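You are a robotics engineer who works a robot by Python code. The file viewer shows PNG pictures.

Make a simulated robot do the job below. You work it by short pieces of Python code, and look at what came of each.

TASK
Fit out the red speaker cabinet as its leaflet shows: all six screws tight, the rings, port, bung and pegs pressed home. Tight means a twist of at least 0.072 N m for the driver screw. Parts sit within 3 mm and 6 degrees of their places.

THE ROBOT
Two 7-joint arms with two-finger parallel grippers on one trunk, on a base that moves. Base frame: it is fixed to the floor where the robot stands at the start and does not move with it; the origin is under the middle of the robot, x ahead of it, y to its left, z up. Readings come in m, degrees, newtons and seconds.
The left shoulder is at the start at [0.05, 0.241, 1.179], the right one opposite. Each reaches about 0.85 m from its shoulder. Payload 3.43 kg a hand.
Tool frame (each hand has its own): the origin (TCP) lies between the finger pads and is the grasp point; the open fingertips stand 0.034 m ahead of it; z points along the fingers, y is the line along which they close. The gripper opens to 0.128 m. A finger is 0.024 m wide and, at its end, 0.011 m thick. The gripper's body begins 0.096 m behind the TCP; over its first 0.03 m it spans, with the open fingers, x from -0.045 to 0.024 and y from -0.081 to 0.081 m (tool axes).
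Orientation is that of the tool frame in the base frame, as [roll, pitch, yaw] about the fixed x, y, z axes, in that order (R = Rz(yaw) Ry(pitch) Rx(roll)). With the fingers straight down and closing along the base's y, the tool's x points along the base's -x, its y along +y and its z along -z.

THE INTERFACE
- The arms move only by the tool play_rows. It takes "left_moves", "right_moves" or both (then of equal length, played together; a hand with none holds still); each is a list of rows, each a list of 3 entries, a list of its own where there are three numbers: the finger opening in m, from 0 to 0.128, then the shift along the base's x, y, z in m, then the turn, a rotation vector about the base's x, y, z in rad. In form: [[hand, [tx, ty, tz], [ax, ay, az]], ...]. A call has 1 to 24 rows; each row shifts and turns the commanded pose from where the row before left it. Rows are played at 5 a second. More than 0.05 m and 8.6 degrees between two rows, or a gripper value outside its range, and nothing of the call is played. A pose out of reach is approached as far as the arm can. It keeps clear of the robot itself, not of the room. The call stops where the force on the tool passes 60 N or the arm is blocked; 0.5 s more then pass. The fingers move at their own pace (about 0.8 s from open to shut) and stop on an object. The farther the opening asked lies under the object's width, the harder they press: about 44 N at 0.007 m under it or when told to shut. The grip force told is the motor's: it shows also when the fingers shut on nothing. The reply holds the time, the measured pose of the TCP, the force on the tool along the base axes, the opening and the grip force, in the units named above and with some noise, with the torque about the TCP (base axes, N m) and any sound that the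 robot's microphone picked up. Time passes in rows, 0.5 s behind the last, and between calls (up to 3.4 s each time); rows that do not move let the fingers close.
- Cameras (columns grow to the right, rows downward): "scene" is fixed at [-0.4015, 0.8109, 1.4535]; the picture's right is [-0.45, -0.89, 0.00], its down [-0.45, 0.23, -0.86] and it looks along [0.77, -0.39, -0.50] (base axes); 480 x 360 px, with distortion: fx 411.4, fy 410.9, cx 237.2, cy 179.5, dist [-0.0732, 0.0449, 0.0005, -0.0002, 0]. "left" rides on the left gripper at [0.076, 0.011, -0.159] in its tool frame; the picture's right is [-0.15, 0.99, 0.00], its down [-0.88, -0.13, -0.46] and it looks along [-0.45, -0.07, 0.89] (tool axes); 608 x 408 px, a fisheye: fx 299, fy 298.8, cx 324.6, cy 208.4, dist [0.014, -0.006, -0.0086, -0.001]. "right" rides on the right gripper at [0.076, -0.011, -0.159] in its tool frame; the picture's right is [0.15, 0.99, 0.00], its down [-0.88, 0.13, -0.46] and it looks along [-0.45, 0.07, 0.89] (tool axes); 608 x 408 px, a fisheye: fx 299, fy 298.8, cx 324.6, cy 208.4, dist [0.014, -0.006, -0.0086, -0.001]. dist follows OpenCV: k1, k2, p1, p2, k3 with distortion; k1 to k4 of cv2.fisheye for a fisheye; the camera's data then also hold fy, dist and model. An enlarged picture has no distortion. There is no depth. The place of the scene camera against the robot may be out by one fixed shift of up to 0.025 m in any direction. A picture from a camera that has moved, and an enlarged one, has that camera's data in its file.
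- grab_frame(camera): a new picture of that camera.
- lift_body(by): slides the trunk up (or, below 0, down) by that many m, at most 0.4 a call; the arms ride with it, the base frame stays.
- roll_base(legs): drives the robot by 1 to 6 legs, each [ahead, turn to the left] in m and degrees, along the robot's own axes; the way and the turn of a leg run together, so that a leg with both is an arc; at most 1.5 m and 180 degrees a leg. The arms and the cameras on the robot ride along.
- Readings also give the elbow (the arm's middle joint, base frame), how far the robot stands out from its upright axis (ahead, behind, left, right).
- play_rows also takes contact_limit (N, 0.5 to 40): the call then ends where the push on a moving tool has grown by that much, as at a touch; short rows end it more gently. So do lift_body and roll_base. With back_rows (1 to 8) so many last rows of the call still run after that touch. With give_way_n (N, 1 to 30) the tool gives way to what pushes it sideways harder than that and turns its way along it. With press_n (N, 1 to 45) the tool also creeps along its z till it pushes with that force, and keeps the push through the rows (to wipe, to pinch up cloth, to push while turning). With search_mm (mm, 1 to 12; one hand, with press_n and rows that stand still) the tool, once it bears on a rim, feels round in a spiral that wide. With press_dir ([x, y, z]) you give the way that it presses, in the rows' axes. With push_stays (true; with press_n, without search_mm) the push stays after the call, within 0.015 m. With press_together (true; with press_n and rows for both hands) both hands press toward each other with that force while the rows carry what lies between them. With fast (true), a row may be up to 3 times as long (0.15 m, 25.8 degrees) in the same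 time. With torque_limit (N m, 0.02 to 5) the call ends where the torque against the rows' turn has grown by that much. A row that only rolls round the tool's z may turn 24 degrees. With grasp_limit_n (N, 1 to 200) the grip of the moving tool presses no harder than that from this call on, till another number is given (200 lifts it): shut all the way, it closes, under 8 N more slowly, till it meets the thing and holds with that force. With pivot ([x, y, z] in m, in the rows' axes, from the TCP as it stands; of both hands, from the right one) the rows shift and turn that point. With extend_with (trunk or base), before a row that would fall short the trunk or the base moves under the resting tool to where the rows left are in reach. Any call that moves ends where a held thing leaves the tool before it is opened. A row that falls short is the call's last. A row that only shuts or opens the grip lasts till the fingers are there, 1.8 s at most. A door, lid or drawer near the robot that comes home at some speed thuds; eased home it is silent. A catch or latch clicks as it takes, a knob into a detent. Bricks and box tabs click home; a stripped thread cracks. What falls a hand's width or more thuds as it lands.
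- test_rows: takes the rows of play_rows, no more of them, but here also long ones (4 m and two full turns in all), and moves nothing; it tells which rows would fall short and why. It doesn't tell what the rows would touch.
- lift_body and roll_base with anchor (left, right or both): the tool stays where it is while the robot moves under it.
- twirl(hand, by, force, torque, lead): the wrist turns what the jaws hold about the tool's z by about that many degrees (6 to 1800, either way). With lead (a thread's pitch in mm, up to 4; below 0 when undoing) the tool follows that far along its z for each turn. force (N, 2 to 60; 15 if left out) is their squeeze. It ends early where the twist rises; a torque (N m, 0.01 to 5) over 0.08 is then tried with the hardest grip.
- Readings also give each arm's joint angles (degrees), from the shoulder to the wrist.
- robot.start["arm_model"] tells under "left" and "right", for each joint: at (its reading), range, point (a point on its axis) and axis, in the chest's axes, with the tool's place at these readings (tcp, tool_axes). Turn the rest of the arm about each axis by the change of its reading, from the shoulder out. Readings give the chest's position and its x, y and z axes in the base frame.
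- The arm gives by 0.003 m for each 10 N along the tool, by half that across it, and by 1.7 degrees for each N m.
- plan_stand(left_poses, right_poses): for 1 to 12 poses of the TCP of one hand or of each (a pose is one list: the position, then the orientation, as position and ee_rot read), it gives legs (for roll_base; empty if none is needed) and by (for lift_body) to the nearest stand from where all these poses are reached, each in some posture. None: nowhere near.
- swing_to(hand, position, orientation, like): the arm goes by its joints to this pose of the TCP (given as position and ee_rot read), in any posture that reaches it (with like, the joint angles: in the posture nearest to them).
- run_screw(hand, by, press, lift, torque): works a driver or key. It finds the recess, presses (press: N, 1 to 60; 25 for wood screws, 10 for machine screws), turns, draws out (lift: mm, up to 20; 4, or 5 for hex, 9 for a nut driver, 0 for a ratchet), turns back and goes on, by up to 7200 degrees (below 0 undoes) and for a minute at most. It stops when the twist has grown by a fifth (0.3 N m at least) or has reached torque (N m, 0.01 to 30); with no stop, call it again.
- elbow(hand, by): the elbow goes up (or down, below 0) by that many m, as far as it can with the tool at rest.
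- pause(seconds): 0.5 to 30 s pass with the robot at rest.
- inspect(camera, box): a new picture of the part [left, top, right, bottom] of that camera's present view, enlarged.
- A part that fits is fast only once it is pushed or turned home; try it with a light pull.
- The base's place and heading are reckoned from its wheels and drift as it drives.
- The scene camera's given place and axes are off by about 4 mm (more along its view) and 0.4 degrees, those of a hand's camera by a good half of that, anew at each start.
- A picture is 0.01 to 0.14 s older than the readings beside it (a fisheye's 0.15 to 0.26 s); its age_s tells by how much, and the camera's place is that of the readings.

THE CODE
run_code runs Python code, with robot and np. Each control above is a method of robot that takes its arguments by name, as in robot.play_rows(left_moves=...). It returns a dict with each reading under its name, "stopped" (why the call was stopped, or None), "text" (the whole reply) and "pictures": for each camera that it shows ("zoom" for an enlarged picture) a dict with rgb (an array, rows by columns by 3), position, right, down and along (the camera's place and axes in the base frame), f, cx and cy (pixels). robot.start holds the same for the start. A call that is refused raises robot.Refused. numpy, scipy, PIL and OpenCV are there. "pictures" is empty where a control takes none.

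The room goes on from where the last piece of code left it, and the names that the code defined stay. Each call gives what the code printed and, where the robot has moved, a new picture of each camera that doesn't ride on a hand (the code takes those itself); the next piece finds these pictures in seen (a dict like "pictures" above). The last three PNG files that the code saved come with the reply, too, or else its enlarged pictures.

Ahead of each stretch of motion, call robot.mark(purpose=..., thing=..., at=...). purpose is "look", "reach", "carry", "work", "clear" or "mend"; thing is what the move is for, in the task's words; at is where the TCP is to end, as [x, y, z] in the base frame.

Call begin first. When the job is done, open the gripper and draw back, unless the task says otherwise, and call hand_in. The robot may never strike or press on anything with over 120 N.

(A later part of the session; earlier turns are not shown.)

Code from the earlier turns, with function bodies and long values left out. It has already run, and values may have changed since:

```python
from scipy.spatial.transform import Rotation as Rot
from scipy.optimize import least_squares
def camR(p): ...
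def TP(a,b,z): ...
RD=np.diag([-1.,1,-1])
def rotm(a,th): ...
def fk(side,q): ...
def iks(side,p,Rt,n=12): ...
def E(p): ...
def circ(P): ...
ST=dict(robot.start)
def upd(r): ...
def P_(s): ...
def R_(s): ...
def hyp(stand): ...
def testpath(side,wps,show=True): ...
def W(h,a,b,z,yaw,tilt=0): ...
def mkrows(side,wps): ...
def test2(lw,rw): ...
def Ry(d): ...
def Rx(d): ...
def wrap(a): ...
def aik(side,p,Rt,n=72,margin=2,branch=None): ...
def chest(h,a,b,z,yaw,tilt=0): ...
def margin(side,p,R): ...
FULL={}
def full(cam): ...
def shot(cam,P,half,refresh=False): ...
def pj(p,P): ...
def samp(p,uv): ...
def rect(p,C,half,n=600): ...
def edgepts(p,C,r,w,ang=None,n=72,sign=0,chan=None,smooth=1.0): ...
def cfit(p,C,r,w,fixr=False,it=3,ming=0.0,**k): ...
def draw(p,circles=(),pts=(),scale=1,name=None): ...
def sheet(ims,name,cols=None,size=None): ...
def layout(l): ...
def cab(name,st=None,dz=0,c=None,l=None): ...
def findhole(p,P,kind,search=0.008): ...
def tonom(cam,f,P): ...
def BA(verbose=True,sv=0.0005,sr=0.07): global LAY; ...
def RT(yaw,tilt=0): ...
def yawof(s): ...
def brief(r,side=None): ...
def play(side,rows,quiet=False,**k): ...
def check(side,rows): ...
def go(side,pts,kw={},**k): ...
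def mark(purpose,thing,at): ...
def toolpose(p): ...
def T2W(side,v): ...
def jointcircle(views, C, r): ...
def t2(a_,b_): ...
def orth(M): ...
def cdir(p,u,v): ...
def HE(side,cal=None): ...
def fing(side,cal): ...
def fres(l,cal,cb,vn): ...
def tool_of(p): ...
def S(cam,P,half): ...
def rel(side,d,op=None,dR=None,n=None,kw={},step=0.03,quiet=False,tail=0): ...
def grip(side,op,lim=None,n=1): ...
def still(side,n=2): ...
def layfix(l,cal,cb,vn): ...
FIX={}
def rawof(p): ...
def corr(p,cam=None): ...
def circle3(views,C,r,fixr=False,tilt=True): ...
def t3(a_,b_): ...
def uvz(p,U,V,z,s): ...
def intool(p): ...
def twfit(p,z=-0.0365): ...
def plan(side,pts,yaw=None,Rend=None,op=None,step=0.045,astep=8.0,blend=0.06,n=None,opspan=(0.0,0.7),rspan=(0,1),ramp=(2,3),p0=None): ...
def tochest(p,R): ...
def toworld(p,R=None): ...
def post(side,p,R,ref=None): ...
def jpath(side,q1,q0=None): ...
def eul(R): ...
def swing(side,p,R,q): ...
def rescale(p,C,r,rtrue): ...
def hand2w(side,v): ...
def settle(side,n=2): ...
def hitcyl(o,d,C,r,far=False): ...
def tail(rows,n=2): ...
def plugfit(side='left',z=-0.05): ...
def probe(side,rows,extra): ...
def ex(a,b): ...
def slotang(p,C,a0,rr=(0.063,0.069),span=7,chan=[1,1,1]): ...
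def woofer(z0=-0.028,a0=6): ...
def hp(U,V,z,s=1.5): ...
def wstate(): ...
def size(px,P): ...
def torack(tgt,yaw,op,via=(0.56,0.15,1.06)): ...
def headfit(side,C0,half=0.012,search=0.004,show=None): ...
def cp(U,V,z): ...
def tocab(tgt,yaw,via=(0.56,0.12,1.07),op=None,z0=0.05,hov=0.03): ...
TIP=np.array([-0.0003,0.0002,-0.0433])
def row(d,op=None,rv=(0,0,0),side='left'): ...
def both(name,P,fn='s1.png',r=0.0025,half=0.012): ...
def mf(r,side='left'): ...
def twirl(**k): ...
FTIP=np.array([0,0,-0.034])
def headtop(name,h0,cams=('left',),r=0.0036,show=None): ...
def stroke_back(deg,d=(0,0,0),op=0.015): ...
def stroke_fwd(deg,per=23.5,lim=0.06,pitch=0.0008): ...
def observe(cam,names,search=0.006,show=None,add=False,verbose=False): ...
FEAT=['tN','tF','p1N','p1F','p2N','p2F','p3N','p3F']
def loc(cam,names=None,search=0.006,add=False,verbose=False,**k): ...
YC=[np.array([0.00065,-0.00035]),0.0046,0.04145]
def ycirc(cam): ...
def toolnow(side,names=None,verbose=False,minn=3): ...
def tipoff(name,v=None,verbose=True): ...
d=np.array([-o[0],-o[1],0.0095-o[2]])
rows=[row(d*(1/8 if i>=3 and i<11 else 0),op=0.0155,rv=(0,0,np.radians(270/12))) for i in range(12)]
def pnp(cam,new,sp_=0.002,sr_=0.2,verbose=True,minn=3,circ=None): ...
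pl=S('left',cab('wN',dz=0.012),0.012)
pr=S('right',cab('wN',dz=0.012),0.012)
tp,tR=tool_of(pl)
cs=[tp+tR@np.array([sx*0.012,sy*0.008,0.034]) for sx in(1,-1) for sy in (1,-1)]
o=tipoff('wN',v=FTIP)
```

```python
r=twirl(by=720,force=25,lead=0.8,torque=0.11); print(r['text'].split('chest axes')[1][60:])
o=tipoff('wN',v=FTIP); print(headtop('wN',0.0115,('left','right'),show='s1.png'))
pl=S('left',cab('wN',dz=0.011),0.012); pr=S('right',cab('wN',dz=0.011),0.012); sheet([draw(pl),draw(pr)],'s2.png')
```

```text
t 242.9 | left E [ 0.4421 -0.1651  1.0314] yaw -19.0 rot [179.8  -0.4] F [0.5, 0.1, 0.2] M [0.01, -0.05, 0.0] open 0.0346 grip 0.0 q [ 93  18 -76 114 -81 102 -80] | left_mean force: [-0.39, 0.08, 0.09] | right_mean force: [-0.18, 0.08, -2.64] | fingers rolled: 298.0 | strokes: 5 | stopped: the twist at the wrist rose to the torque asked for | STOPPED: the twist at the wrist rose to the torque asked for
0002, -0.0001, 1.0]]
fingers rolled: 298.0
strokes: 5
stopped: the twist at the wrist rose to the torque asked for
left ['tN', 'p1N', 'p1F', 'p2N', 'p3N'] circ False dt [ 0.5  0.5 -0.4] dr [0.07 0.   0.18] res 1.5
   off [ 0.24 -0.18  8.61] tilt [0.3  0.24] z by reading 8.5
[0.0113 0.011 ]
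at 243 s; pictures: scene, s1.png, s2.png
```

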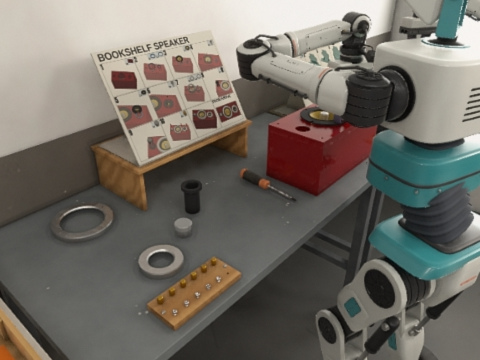

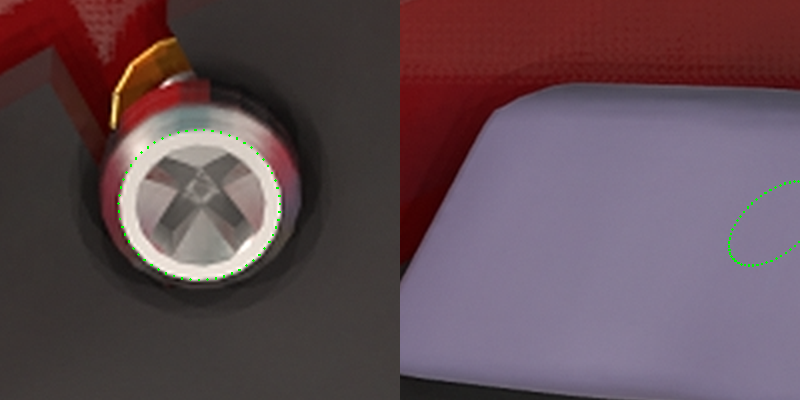

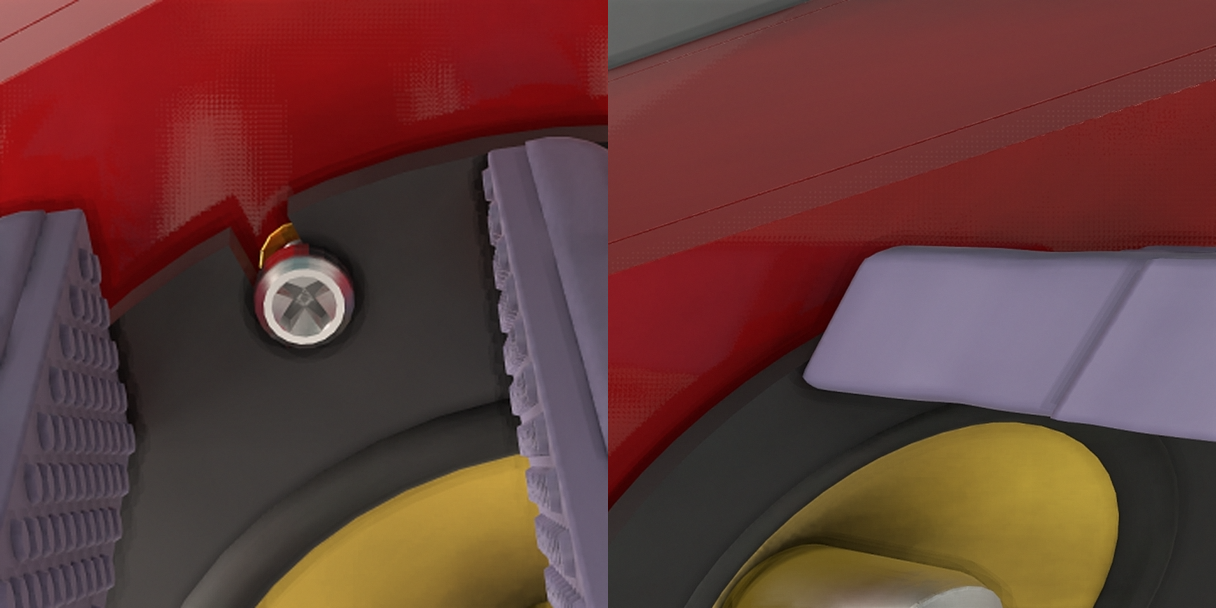

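```python
RACK={'s':[TP(0.3807,0.4078+0.0298*k,0.8433) for k in range(6)]}
def to_rack(P,thing,op,hov=0.052,yaw=90):
    tgt=P+[0,0,hov]; mark('reach',thing,P+[0,0,0.029]); y0=yawof('left'); q7=ST['left_joint angles'][6]
    q=post('left',tgt,RT(yaw)); dy=float(wrap(yaw-y0))
    p0=P_('left'); mid=TP(0.55,0.13,1.06)
    # choose the way round that keeps the wrist inside its range
    q0=post('left',p0,RT(y0)); dj=q[6]-q7; sweep=np.degrees(np.arctan2(*(tochest(tgt,RD)[0]-[0.05,0.24,0])[1::-1])-np.arctan2(*(tochest(p0,RD)[0]-[0.05,0.24,0])[1::-1]))
    dy=min([dy-360,dy,dy+360],key=lambda x:abs(x-sweep-dj))
    rows=plan('left',[p0+[0,0,0.045],mid,TP(0.49,E(tgt)[1]-0.05,0.995),tgt+[0,0,0.035],tgt],yaw=(dy,),op=op,blend=0.08,ramp=(2,2),step=0.049,opspan=(0.06,1),rspan=(0.04,0.96),astep=8.4)
    if not check('left',rows): raise RuntimeError('reach')
    r=play('left',tail(rows,3) if len(rows)<=21 else rows)
    if len(rows)>21: settle('left',2)
    return r
def seehead(ztop,search=0.006):
    tp,tR=tool_of(corr(full('left'),'left')); z=ztop-(tp[2]+P_('left')[2])/2
    C,sc,q=headfit('left',[0,0,z],search=search); C=C+[0.00065,0,0]
    Q,g=edgepts(q,C,0.0036,0.0012,ang=np.arange(-60,61,4.),chan=[-0.6,0,1],sign=-1,smooth=0.8)
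    s=least_squares(lambda x:(np.hypot(Q[:,0]-x[0],Q[:,1]-x[1])-0.0036)*1000,C[:2],loss='cauchy',f_scale=0.15,x_scale=1e-3)
    C2=np.r_[s.x,z]
    if np.hypot(*(C2-C)[:2])>0.0009: C2=C
    return C2,sc,q
r=to_rack(RACK['s'][1],'driver screw',0.018)
C,sc,q=seehead(0.8433); print(C*1000,sc); draw(q,[(C,0.0036)],scale=1.5,name='s1.png');
```

```text
t 247.6 | left E [0.3797 0.4391 0.895 ] yaw 89.7 rot [-179.9   -0.2] F [0.1, -0.6, -0.8] M [-0.03, 0.02, 0.01] open 0.0177 grip 0.0 q [ 74 146 -99 122 -88  68 -95] | left_mean force: [-0.01, -0.01, -0.06] | right_mean force: [-0.19, -0.27, -2.54] | left joints allow a turn about the tool's z of: [70.0, -270.0]
[ -3.8862  -0.501  -52.1108] 0.8930875576036865
at 248 s; pictures: scene, s1.png
```

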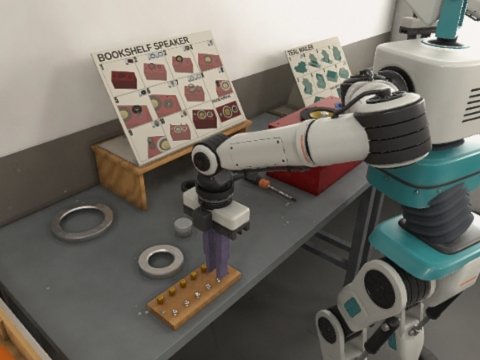

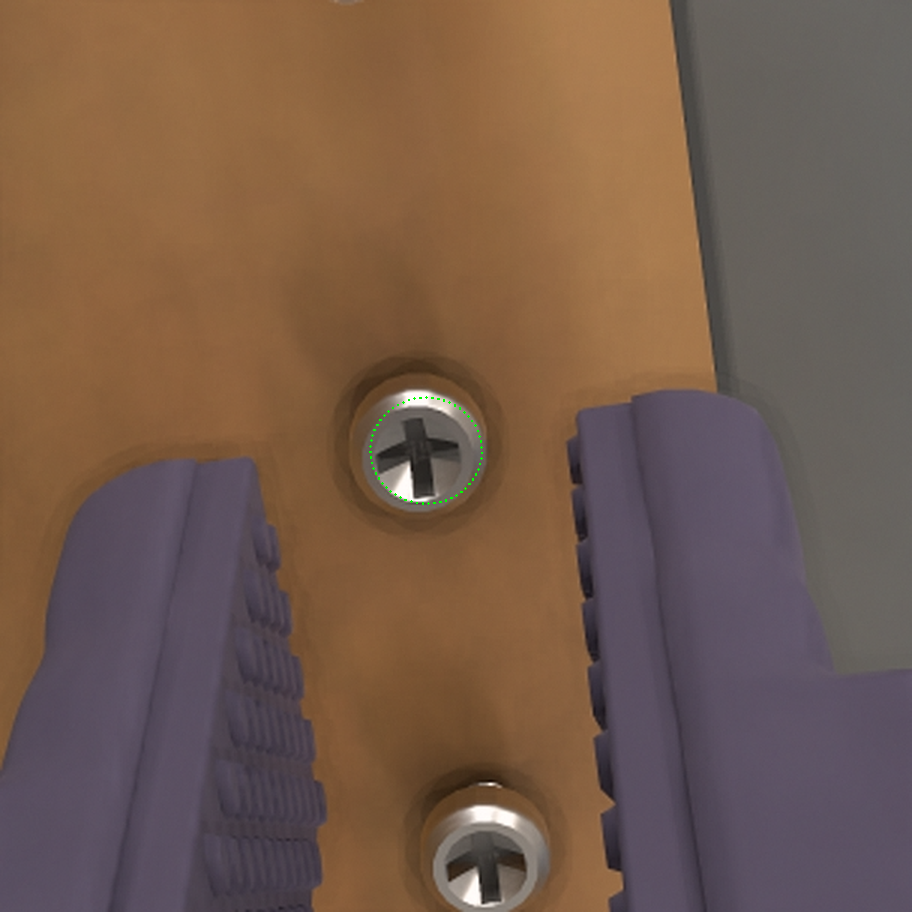

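```python
def seehead(ztop=None,search=0.006,z=None):
    if z is None:
        tp,tR=tool_of(corr(full('left'),'left')); z=ztop-(tp[2]+P_('left')[2])/2
    C,sc,q=headfit('left',[0,0,z],search=search); C=C+[0.0009,-0.0002,0]; C2=C.copy()
    for w in (0.0015,0.0008):
        Q,g=edgepts(q,C2,0.0036,w,ang=np.arange(-70,41,3.),chan=[-0.6,0,1],sign=-1,smooth=0.8)
        s=least_squares(lambda x:(np.hypot(Q[:,0]-x[0],Q[:,1]-x[1])-0.0036)*1000,C2[:2],loss='cauchy',f_scale=0.1,x_scale=1e-3); C2=np.r_[s.x,z]
    if np.hypot(*(C2-C)[:2])>0.0016: C2=C; sc=0
    return C2,sc,q
C,sc,q=seehead(0.8433); print(C*1000,sc); im0=draw(q,[(C,0.0036)])
d=hand2w('left',[C[0],C[1],0]); d[2]=C[2]+0.0295
rel('left',d,n=3,tail=2)
C,sc,q=seehead(0.8433,0.004); print(C*1000,sc); sheet([im0,draw(q,[(C,0.0036)])],'s1.png')
```

```text
[ -3.4763  -1.1249 -52.1108] 0.8921658986175114
t 248.7 | left E [0.3811 0.4359 0.8735] yaw 89.8 rot [-179.9   -0.2] F [1.0, -0.7, 1.1] M [0.01, 0.04, 0.03] open 0.0177 grip 0.1 q [  75  144 -103  122  -91   65  -93] | left_mean force: [-0.13, 0.3, -0.32] | right_mean force: [-0.05, -0.31, -3.15] | left joints allow a turn about the tool's z of: [80.0, -260.0]
[  1.3163   0.4544 -30.3279] 0.7417688831504196
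at 249 s; pictures: scene, s1.png
```

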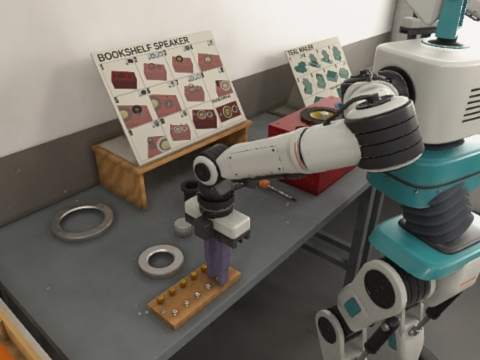

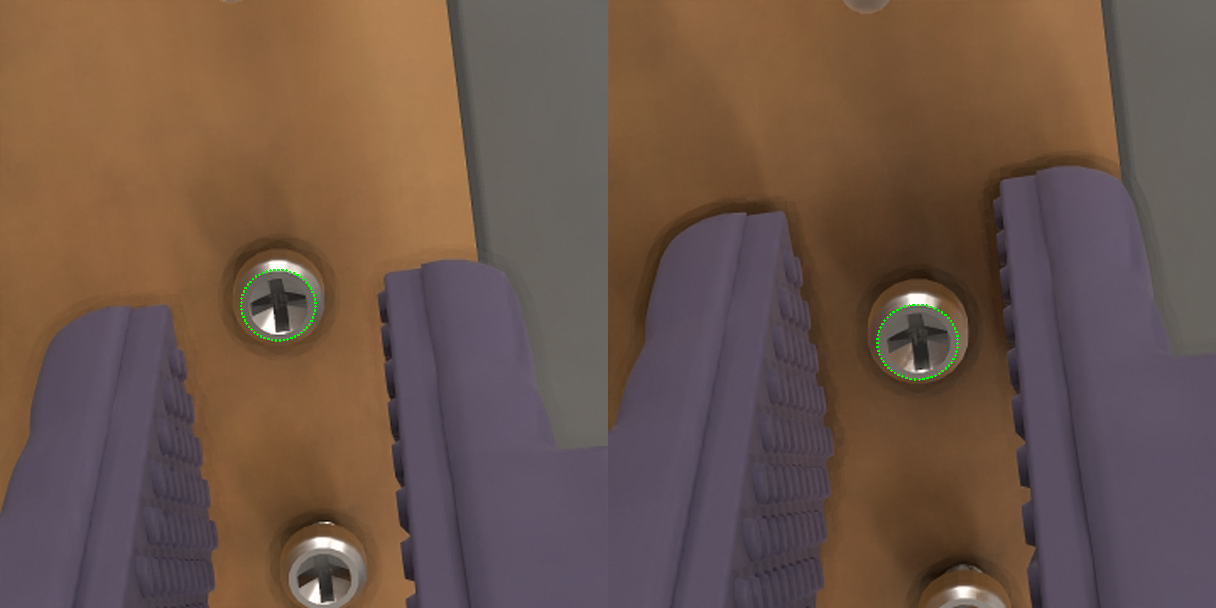

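```python
def grab_screw(C):
    d=hand2w('left',[C[0]*0.8,C[1]*0.8,0]); d[2]=min(0,C[2]+0.0295)*0.8
    play('left',[row(d,op=0.018),row([0,0,0],op=0.001),row([0,0,0],op=0.001)],grasp_limit_n=25,quiet=True)
    print('opening',ST['left_opening'],ST['left_grip_force'])
    assert 0.007<ST['left_opening']<0.009
    C1,sc,q1=seehead(0.8433,0.003); return C1
def yawfor(P,j7):
    q=post('left',P,RT(0)); return float(j7-q[6])   # unwrapped table yaw that gives this wrist angle
def to_cab(tgt,j7=None,yaw=None,z0=0.05,hov=0.03,op=None,via=(0.56,0.12,1.07),step=0.047,ramp=(3,3),thing=None):
    p0=P_('left'); y0=yawof('left')
    if j7 is not None: yaw=yawfor(tgt,j7)
    rows=plan('left',[p0+[0,0,z0],TP(0.5,E(p0)[1]-0.06,1.01),TP(*via),tgt+[0,0,hov],tgt],yaw=(yaw-y0,),op=op,blend=0.08,ramp=ramp,step=step,rspan=(0.07,0.95))
    if not check('left',rows): raise RuntimeError('reach')
    r=play('left',tail(rows,3) if len(rows)<=21 else rows)
    if len(rows)>21 and not r['stopped']: settle('left',2)
    return r
C1=grab_screw(C); print(C1*1000)
mark('carry','driver screw',cab('wF',dz=0.045))
play('left',[row([0,0,z]) for z in (0.003,0.005,0.007)],contact_limit=8,quiet=True)
print(yawfor(cab('wF',dz=0.056),120))
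r=to_cab(cab('wF',dz=0.056),j7=120,z0=0.04)
HEAD,sc,q=seehead(z=C1[2],search=0.003); print(HEAD*1000,sc)
TIP=np.r_[C1[0],0.0002,C1[2]-0.0155]
o=tipoff('wF'); both('wF',cab('wF')+o)
```

```text
opening 0.0076 29.8
[ -0.9892   0.0577 -28.0942]
207.5314791175802
t 256.2 | left E [ 0.5683 -0.1618  1.0438] yaw -152.4 rot [-179.9    0.1] F [-0.3, 0.0, 0.4] M [0.01, 0.01, -0.03] open 0.0076 grip 30.0 q [100  24 -85  95 -80  98 120] | left joints allow a turn about the tool's z of: [290.0, -50.0]
[ -0.9853   0.0414 -28.0942] 0.5388233697035514
left ['tF', 'p1N', 'p1F', 'p2F', 'p3F'] circ False dt [ 0.2  1.4 -0.1] dr [ 0.02 -0.02  0.19] res 0.9
   off [ 1.85  2.57 12.03] tilt [-0.05  0.06] z by reading 11.5
at 257 s; pictures: scene, s1.png
```

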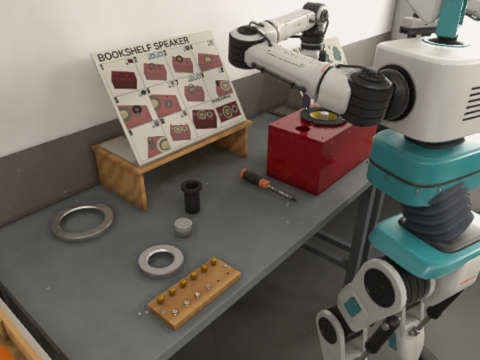

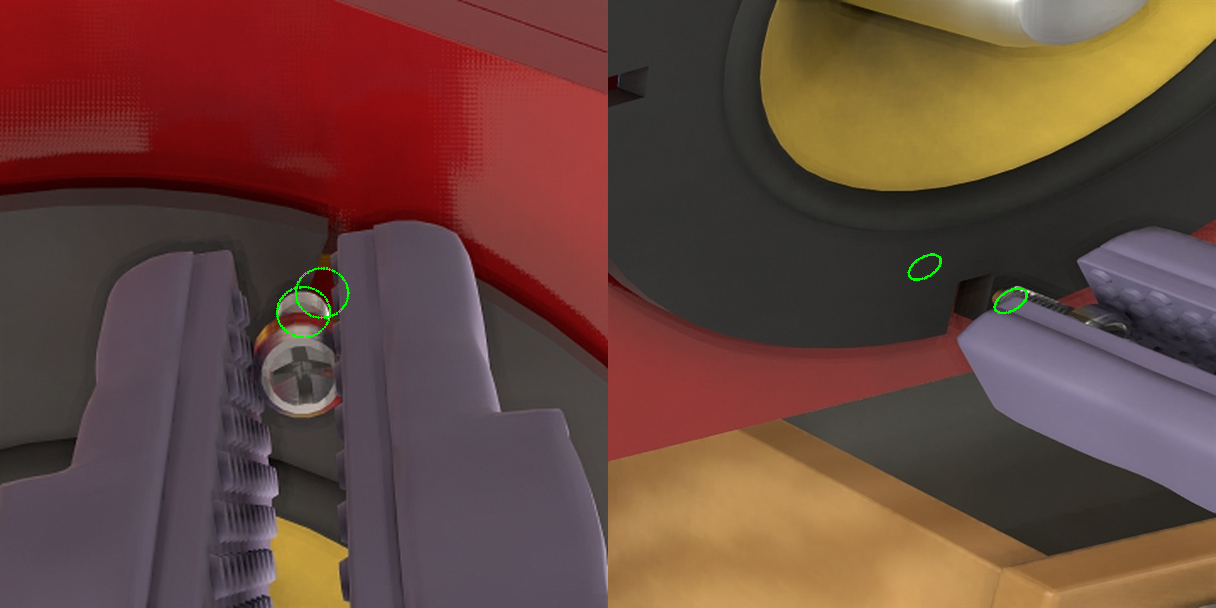

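```python
TIP=np.r_[C1[0],0.0002,C1[2]-0.0144]; o=tipoff('wF'); P=cab('wF')+o
tp,tR=tool_of(corr(FULL['left'],'left')); Hd=tp+tR@RD@HEAD
def crop(p,P,circles,s=5,w=70):
    u,v=pj(p,P); return draw(p,circles,scale=s).crop([int(x*s) for x in(u-w,v-w,u+w,v+w)])
def both2(name,P,Hd,fn='s1.png'):
    pl=S('left',P,0.012); loc('right'); pr=S('right',P,0.012); m=(P+Hd)/2
    sheet([crop(pl,m,[(P,0.0025),(Hd,0.0036)],4,80),crop(pr,m,[(P,0.0025),(Hd,0.0036)],4,80)],fn)
both2('wF',P,Hd)
```

```text
left ['tF', 'p1N', 'p1F', 'p2F', 'p3F'] circ False dt [ 0.2  1.4 -0.1] dr [ 0.02 -0.02  0.19] res 0.9
   off [ 1.85  2.57 13.13] tilt [-0.05  0.06] z by reading 12.6
at 257 s; pictures: s1.png
```

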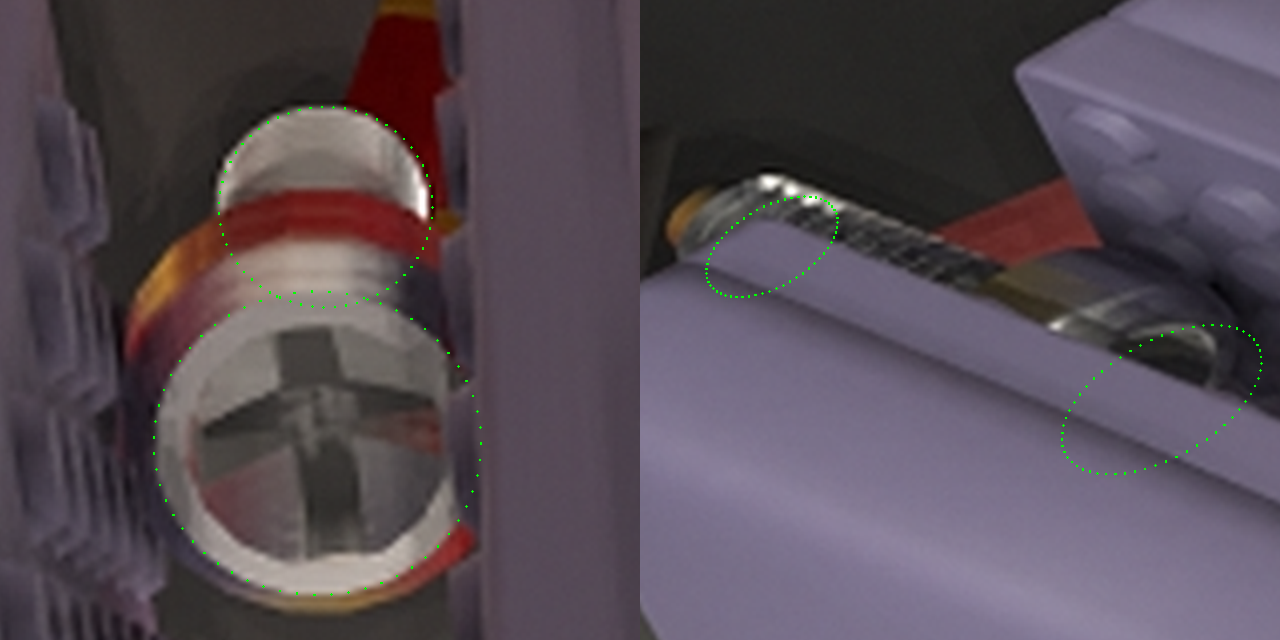

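```python
TIP=np.array([-0.00055,0.0002,-0.0436])
def insert(name,bias=np.zeros(3),o=None):
    mark('work','driver screw',cab(name,dz=0.043))
    o=(tipoff(name) if o is None else o)-bias
    play('left',tail([row([-o[0],-o[1],-0.001]),row([0,0,0.0102-o[2]+0.001])],2),quiet=True)
    o=tipoff(name)-bias
    if np.hypot(*o[:2])>0.0016:
        play('left',tail([row([-o[0]*0.8,-o[1]*0.8,0])],2),quiet=True); o=tipoff(name)-bias
    rows=[row([-o[0]*0.7,-o[1]*0.7,-0.0005])]+[row([0,0,-0.0015])]*8
    r=play('left',rows,contact_limit=3)
    return tipoff(name)
o=insert('wF')
tp,tR=tool_of(corr(FULL['left'],'left')); both2('wF',cab('wF')+o,cab('wF')+o+[0,0,0.0144])
```

```text
left ['tF', 'p1N', 'p1F', 'p2F', 'p3F'] circ False dt [ 0.2  1.4 -0.1] dr [ 0.03 -0.02  0.18] res 0.9
   off [ 1.47  2.36 12.03] tilt [-0.04  0.05] z by reading 11.5
left ['tF', 'p1N', 'p1F', 'p2F', 'p3F'] circ False dt [-0.2  1.8 -1.2] dr [-0.01  0.04  0.14] res 0.9
   off [ 0.65 -0.23 10.41] tilt [-0.06  0.03] z by reading 10.6
t 259.6 | left E [ 0.5676 -0.1631  1.0356] yaw -152.3 rot [180.    0.1] F [-0.3, -0.5, -0.3] M [-0.03, 0.0, 0.0] open 0.0076 grip 30.2 q [ 99  24 -86  96 -81  97 121] | left joints allow a turn about the tool's z of: [290.0, -50.0] | stopped in row 8 (left hand): the force on the tool changed by as much as was asked; the commanded pose now lies on the row's line, as far along as the tool got | STOPPED: stopped in row 8 (left hand): the force on the tool changed by as much as was asked; the commanded pose now lies on the row's line, as far along as the tool got
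left ['tF', 'p1N', 'p1F', 'p2F', 'p3F'] circ False dt [ 1.4  0.6 -2.4] dr [0.   0.06 0.15] res 1.1
   off [ 0.21 -0.14  1.08] tilt [-0.11  0.11] z by reading 3.1
at 260 s; pictures: scene, s1.png
```

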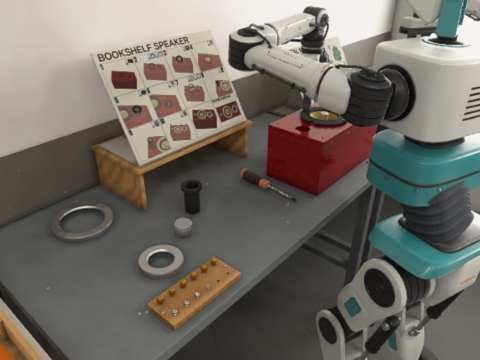

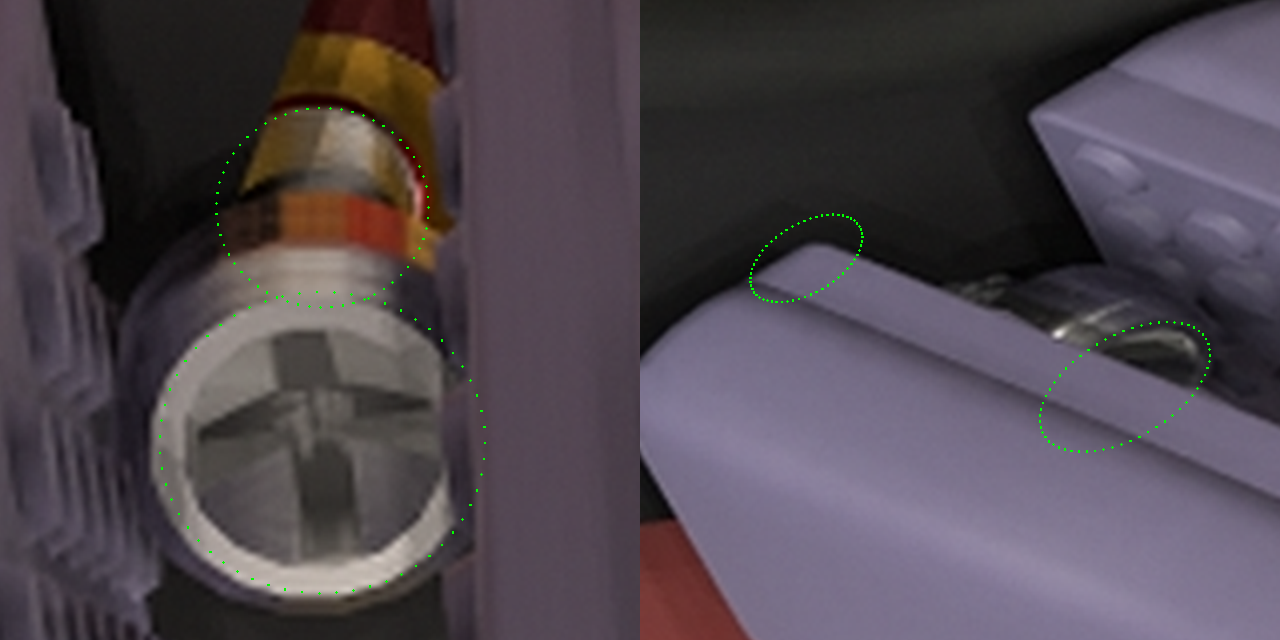

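```python
def start_thread(name,deg=245):
    n=int(np.ceil(deg/22.5))
    r=play('left',still('left',2)+[row([0,0,0],rv=(0,0,-np.radians(deg/n)))]*n+still('left',1),press_n=4,quiet=True); z0=P_('left')[2]
    r=play('left',tail([row([0,0,0.0013])]*2,3),quiet=True); F=mf(r); print('pull',F,'dz',(P_('left')[2]-z0)*1000,'j7',ST['left_joint angles'][6])
    return F
def regrip(name,top,deg,first=False,lim=25):
    """open, turn back by deg, set the fingertips' height, close again; returns the measured head height"""
    want=lambda t:max(t-0.0034,0.0085+deg/360*0.001)
    try: o=tipoff(name,v=FTIP,verbose=False); dz=want(top)-o[2]-(0.0008 if first else 0)
    except RuntimeError: dz=want(top)-(P_('left')[2]-0.034-cab(name)[2])
    dz=float(np.clip(dz,-0.002,0.0025)); n=int(np.ceil(deg/23.5))
    rows=[row([0,0,0],op=0.015)]+[row([0,0,dz/n],op=0.015,rv=(0,0,np.radians(deg/n))) for i in range(n)]
    play('left',tail(rows,2),quiet=True)
    o=tipoff(name,v=FTIP,verbose=False); h=headtop(name,top)[0]
    t=top if abs(h-top)>0.0012 else 0.4*top+0.6*h
    d=np.array([-o[0]*0.7,-o[1]*0.7,(want(t)-o[2])*0.8]); 
    print('  off',np.round(E(o)*1000,1),'head %.1f est %.1f'%(h*1000,top*1000),end=' ')
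    assert np.abs(d).max()<0.003
    rows=([row(d,op=0.015)] if np.abs(d).max()>0.0005 else [])+[row([0,0,0],op=0.001)]
    play('left',rows,grasp_limit_n=lim,quiet=True); print('grip %.4f'%ST['left_opening'],end=' ')
    assert 0.0068<ST['left_opening']<0.009
    return t
def run_down(name,top,first=True):
    while True:
        deg=min(245,(top-0.0113-0.0004)*360/0.001)
        if deg<70: return top
        top=regrip(name,top,min(deg,121-ST['left_joint angles'][6]),first); first=False
        deg=min(ST['left_joint angles'][6]+126,max(40,(top-0.0113-0.0003)*360/0.001)); n=int(np.ceil(deg/23.5))
        r=play('left',tail([row([0,0,-0.001*deg/360/n],rv=(0,0,-np.radians(deg/n))) for i in range(n)],1),torque_limit=0.07,quiet=True)
        top-=deg/360*0.001; print('turned %.0f'%deg,'F',ST['left_ft_force'],r['stopped'] or '')
        if r['stopped']: return top
F=start_thread('wF')
if F[2]<-1.5:
    top=run_down('wF',0.0155-0.0007); print(top)
    o=tipoff('wF',v=FTIP); print(headtop('wF',top,('left','right'),show='s1.png'))
```

```text
pull [ 3.49 -2.69 -1.79] dz 0.0 j7 -123.6
  off [-0.7  0.4 12.2] head 14.8 est 14.8 grip 0.0082 turned 246 F [-0.9, 0.1, 0.5] 
  off [0.9 0.5 9.9] head 14.3 est 14.1 grip 0.0079 turned 245 F [2.4, 0.3, 1.4] 
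  off [ 0.1 -0.5  9.7] head 13.7 est 13.5 grip 0.0078 turned 245 F [-1.2, 1.2, 0.8] stopped in row 3 (left hand): the torque grew by the amount asked; the commanded pose is now the measured one
0.012973293641465667
Traceback (most recent call last):
  File "code103", line 36, in <module>
    o=tipoff('wF',v=FTIP); print(headtop('wF',top,('left','right'),show='s1.png'))
  File "code94", line 35, in tipoff
    tp,tR=toolnow('left',verbose=verbose); t=tp+tR@RD@(TIP if v is None else v); o=t-cab(name)
          ~~~~~~~^^^^^^^^^^^^^^^^^^^^^^^^
  File "code94", line 33, in toolnow
    pnp(side,new,verbose=verbose,minn=minn,circ=c); return tool_of(corr(FULL[side],side))
    ~~~^^^^^^^^^^^^^^^^^^^^^^^^^^^^^^^^^^^^^^^^^^^
  File "code95", line 6, in pnp
    if len(new)+(2 if circ else 0)<minn: raise RuntimeError('too few features: %s'%[n_ for n_,d in new])
                                         ^^^^^^^^^^^^^^^^^^^^^^^^^^^^^^^^^^^^^^^^^^^^^^^^^^^^^^^^^^^^^^^
RuntimeError: too few features: []
at 285 s; pictures: scene, 1252_zoom.png, 1253_zoom.png, 1254_zoom.png
```

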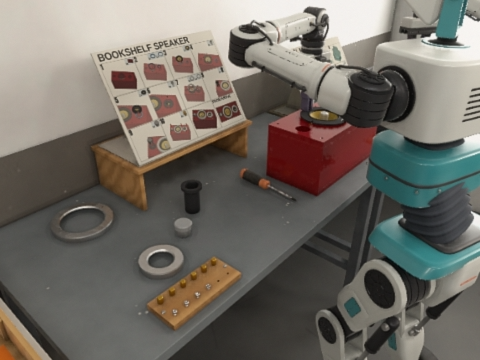

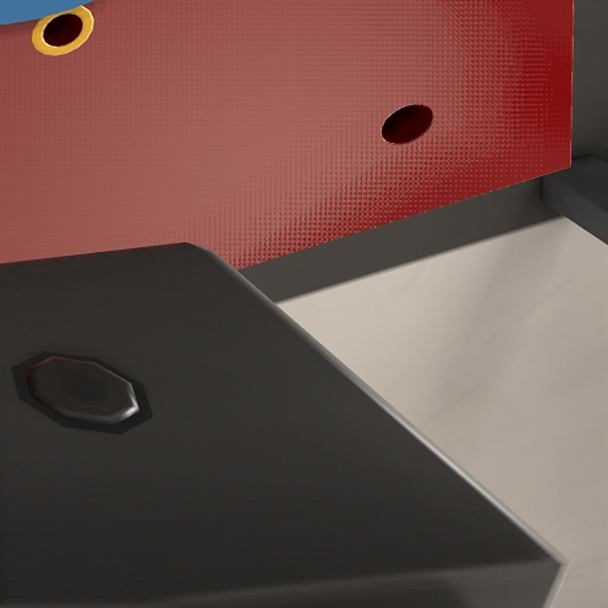

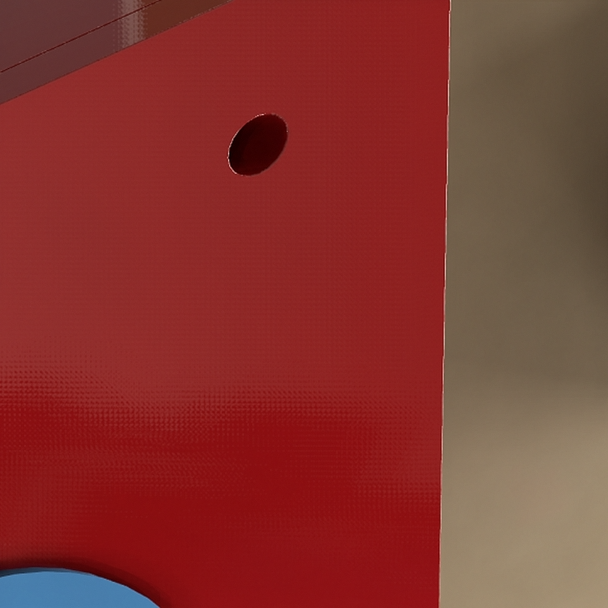

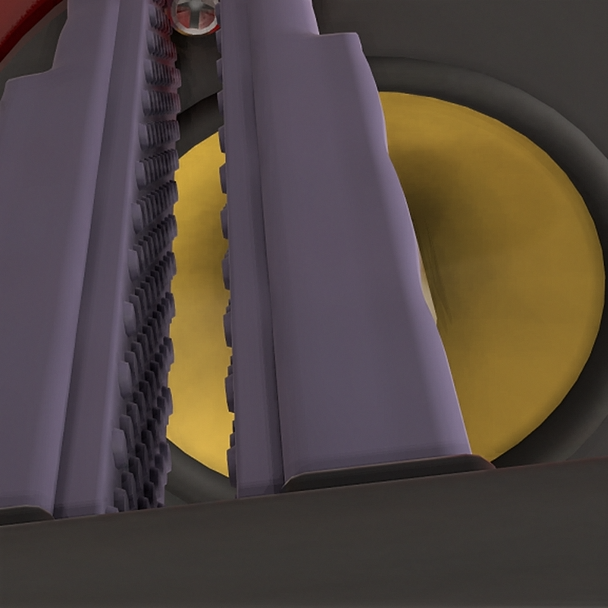

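```python
import inspect as _i
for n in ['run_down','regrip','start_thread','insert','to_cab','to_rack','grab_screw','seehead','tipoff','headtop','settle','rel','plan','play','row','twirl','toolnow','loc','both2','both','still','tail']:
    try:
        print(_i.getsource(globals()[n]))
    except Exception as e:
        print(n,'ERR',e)
print(ST.keys() if isinstance(ST,dict) else type(ST))
```

```text
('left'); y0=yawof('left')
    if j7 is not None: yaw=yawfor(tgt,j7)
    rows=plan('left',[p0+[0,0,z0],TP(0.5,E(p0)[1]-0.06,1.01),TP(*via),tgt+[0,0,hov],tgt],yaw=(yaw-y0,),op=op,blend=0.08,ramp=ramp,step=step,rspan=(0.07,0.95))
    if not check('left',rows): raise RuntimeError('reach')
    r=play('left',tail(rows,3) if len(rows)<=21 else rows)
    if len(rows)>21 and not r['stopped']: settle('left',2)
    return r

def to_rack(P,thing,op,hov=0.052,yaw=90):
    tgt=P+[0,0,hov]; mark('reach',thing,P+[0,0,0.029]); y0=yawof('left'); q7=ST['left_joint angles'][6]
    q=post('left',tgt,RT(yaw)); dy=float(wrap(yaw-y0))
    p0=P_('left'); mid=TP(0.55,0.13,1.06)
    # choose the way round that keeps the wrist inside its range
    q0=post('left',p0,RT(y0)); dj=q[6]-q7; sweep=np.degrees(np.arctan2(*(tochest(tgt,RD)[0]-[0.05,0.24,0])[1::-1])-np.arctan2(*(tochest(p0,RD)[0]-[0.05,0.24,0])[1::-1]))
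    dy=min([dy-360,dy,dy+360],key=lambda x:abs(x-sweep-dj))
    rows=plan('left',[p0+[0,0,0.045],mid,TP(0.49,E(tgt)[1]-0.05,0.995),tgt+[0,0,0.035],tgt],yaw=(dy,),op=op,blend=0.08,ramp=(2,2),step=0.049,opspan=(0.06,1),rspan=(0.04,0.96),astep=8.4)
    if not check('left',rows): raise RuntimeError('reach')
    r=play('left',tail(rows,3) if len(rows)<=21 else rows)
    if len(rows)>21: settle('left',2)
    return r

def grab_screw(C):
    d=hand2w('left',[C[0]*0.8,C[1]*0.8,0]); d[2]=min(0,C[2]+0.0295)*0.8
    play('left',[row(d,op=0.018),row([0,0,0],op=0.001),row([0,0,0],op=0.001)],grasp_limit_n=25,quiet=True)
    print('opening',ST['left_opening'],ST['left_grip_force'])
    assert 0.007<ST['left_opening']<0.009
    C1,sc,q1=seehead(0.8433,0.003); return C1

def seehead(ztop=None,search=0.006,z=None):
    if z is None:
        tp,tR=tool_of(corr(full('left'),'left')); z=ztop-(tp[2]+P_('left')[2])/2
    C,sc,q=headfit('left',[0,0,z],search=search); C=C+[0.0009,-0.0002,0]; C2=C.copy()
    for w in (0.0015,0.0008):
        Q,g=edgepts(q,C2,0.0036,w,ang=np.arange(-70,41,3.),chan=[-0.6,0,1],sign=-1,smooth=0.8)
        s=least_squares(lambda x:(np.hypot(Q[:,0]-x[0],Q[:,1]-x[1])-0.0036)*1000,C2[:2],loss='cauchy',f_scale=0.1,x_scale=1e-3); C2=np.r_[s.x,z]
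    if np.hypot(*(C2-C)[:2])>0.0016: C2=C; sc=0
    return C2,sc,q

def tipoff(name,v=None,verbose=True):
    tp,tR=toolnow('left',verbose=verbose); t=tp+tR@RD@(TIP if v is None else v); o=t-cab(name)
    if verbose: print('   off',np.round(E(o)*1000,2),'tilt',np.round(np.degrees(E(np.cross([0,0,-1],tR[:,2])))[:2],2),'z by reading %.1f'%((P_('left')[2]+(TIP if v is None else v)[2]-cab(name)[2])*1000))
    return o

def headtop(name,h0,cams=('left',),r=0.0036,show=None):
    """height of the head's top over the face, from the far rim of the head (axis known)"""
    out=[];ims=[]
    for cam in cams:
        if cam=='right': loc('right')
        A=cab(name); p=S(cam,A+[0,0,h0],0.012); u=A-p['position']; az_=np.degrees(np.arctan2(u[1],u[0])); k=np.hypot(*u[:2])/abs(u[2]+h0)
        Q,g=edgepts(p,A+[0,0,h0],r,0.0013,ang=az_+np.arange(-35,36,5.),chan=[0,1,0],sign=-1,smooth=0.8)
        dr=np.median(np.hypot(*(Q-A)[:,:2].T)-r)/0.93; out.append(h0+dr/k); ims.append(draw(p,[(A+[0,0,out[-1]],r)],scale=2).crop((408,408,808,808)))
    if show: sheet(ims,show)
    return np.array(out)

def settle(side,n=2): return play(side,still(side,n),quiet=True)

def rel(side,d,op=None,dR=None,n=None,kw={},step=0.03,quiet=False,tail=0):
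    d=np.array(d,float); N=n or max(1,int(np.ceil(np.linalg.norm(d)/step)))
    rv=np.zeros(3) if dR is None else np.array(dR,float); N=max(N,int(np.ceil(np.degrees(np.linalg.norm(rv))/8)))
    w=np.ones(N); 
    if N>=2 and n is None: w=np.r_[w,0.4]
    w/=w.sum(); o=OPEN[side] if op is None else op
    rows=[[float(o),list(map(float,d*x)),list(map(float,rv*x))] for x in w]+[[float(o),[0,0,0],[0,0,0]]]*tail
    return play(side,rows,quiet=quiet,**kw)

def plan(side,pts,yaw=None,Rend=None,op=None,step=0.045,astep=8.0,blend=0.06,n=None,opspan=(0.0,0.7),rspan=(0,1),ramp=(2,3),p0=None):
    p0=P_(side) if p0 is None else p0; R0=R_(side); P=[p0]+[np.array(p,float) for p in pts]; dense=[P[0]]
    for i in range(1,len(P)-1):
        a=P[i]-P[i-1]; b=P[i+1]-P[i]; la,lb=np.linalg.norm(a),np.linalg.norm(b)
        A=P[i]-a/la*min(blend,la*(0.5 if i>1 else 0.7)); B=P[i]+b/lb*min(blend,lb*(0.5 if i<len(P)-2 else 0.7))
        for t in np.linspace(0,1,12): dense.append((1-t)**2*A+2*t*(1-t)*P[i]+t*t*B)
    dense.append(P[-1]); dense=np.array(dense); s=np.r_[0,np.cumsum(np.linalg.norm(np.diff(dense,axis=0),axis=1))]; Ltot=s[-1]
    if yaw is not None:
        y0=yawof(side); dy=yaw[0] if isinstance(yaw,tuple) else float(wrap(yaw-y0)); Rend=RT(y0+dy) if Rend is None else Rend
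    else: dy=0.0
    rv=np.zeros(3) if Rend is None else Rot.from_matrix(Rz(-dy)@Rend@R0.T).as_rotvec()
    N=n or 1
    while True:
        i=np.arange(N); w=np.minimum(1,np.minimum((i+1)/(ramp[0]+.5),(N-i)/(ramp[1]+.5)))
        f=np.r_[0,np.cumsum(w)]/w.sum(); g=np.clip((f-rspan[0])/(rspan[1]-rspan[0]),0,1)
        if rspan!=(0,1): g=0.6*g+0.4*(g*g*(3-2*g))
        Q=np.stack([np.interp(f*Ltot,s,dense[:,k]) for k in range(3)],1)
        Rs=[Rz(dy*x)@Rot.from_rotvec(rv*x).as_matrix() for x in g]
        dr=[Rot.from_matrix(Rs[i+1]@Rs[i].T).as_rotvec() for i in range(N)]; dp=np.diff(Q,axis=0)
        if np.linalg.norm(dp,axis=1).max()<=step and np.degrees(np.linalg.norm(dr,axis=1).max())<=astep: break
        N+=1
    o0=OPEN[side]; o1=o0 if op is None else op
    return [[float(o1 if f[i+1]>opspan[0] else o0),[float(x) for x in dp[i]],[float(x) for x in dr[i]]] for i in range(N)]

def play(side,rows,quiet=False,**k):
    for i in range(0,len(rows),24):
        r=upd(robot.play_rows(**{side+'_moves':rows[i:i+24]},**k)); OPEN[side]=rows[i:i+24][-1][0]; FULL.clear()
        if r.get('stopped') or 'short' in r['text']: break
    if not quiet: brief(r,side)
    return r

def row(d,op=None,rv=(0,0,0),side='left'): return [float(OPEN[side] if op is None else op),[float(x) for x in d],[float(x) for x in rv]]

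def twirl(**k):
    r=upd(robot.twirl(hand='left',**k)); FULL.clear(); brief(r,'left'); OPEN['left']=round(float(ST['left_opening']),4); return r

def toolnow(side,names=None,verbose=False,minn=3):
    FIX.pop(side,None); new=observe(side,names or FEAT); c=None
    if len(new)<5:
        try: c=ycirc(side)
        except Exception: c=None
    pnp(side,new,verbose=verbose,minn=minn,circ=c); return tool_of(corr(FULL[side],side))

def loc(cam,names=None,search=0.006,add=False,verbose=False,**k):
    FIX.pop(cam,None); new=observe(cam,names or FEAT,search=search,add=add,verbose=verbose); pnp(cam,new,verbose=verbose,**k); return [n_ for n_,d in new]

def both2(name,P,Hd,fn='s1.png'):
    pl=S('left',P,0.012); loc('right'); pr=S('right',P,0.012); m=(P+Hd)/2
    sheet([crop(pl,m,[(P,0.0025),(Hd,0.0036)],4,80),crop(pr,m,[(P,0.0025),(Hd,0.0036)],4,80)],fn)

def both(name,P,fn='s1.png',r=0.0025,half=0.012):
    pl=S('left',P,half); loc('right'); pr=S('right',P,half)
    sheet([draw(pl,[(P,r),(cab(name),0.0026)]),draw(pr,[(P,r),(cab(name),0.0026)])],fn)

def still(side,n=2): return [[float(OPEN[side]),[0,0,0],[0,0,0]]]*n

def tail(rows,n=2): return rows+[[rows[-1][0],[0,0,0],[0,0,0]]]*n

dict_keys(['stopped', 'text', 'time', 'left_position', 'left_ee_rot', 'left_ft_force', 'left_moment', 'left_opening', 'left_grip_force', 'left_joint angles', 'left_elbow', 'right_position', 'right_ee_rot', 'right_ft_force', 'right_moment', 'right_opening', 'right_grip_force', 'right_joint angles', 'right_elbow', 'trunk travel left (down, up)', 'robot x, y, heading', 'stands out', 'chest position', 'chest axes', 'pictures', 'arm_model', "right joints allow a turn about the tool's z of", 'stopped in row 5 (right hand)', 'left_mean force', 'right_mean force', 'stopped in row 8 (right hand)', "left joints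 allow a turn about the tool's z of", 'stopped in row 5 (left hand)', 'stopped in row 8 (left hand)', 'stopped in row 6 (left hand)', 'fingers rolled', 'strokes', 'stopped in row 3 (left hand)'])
at 285 s; pictures: none, as the robot has not moved
```

```python
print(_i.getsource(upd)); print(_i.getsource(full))
for k in ['time','left_position','left_ee_rot','left_joint angles','left_opening','left_grip_force','left_ft_force','left_moment','right_position','right_opening']: print(k,ST[k])
FULL.clear()
o=tipoff('wF',v=FTIP)
pl=S('left',cab('wF',dz=0.012),0.015); loc('right'); pr=S('right',cab('wF',dz=0.012),0.015)
sheet([draw(pl,[(cab('wF',dz=0.0135),0.0036)]),draw(pr,[(cab('wF',dz=0.0135),0.0036)])],'s1.png')
print(headtop('wF',0.0135,cams=('left','right')))
```

```text
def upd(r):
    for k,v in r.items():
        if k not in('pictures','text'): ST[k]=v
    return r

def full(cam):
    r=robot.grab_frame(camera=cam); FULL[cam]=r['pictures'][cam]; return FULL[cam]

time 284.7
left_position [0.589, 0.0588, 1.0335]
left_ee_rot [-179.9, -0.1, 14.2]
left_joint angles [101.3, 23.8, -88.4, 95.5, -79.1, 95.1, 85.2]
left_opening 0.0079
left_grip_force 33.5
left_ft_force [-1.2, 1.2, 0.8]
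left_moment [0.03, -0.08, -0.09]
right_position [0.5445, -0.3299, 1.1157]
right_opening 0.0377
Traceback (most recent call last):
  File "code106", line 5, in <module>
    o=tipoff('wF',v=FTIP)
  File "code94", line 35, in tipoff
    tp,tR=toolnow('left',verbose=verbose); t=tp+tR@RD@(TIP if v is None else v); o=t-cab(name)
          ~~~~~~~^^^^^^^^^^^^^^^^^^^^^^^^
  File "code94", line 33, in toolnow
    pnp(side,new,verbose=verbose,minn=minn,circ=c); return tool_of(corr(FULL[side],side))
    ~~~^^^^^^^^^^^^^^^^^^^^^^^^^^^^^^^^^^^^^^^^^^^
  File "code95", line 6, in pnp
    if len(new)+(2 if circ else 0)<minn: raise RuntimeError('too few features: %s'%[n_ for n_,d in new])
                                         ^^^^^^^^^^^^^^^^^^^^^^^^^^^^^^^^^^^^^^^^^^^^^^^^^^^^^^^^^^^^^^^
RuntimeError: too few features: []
at 285 s; pictures: 1263_zoom.png, 1264_zoom.png, 1265_zoom.png
```

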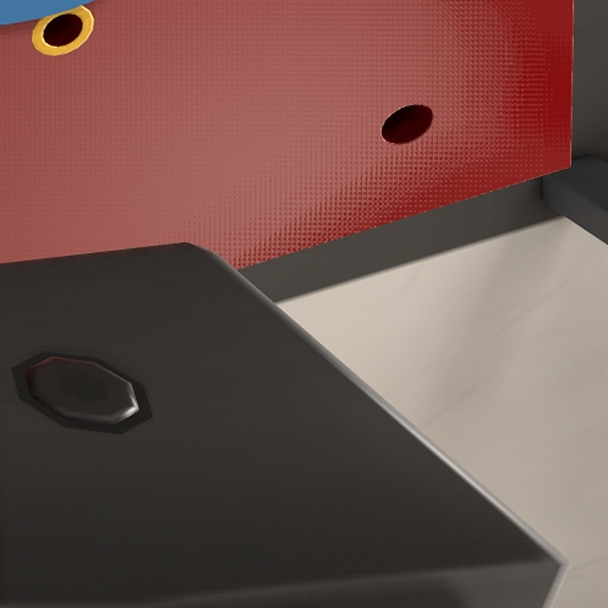

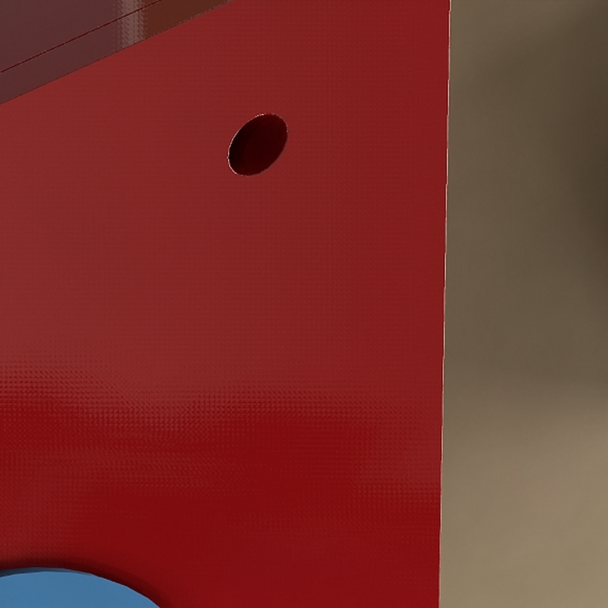

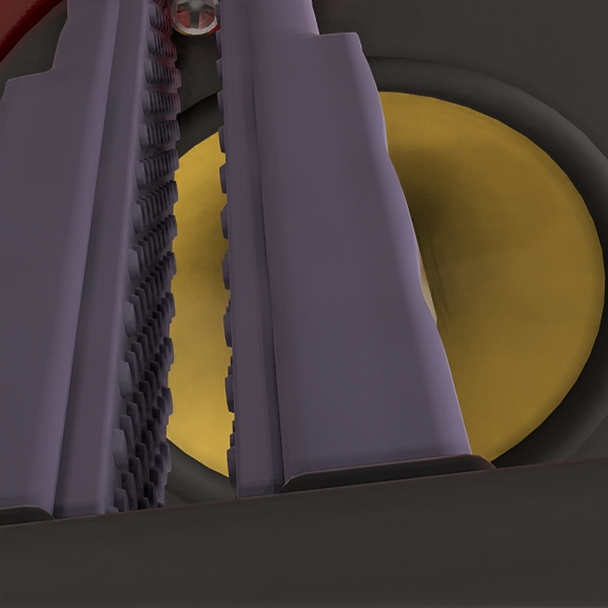

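```python
mark('work','driver screw',cab('wF',dz=0.043))
deg=ST['left_joint angles'][6]+124; n=int(np.ceil(deg/23.5))
r=play('left',tail([row([0,0,-0.001*deg/360/n],rv=(0,0,-np.radians(deg/n))) for i in range(n)],2),torque_limit=0.2)
o=tipoff('wF',v=FTIP)
pl=S('left',cab('wF',dz=0.012),0.015); loc('right'); pr=S('right',cab('wF',dz=0.012),0.015)
sheet([draw(pl,[(cab('wF',dz=0.013),0.0036)]),draw(pr,[(cab('wF',dz=0.013),0.0036)])],'s1.png')
print(headtop('wF',0.013,cams=('left','right')))
```

```text
t 288.3 | left E [ 0.5696 -0.1643  1.0336] yaw -36.7 rot [-180.     0.4] F [1.4, 0.6, 2.2] M [0.17, -0.13, 0.1] open 0.0079 grip 34.0 q [  94   23  -80   96  -85  102 -123] | left_mean force: [2.54, 1.61, 1.85] | right_mean force: [-0.03, -0.42, -2.84] | left joints allow a turn about the tool's z of: [50.0, -300.0]
left ['tN', 'tF', 'p1F', 'p2N', 'p2F', 'p3N'] circ False dt [ 0.6 -1.  -0.3] dr [0.17 0.06 0.27] res 1.1
   off [-0.03  0.09 10.18] tilt [ 0.02 -0.29] z by reading 10.7
[0.0132 0.013 ]
at 288 s; pictures: scene, s1.png
```

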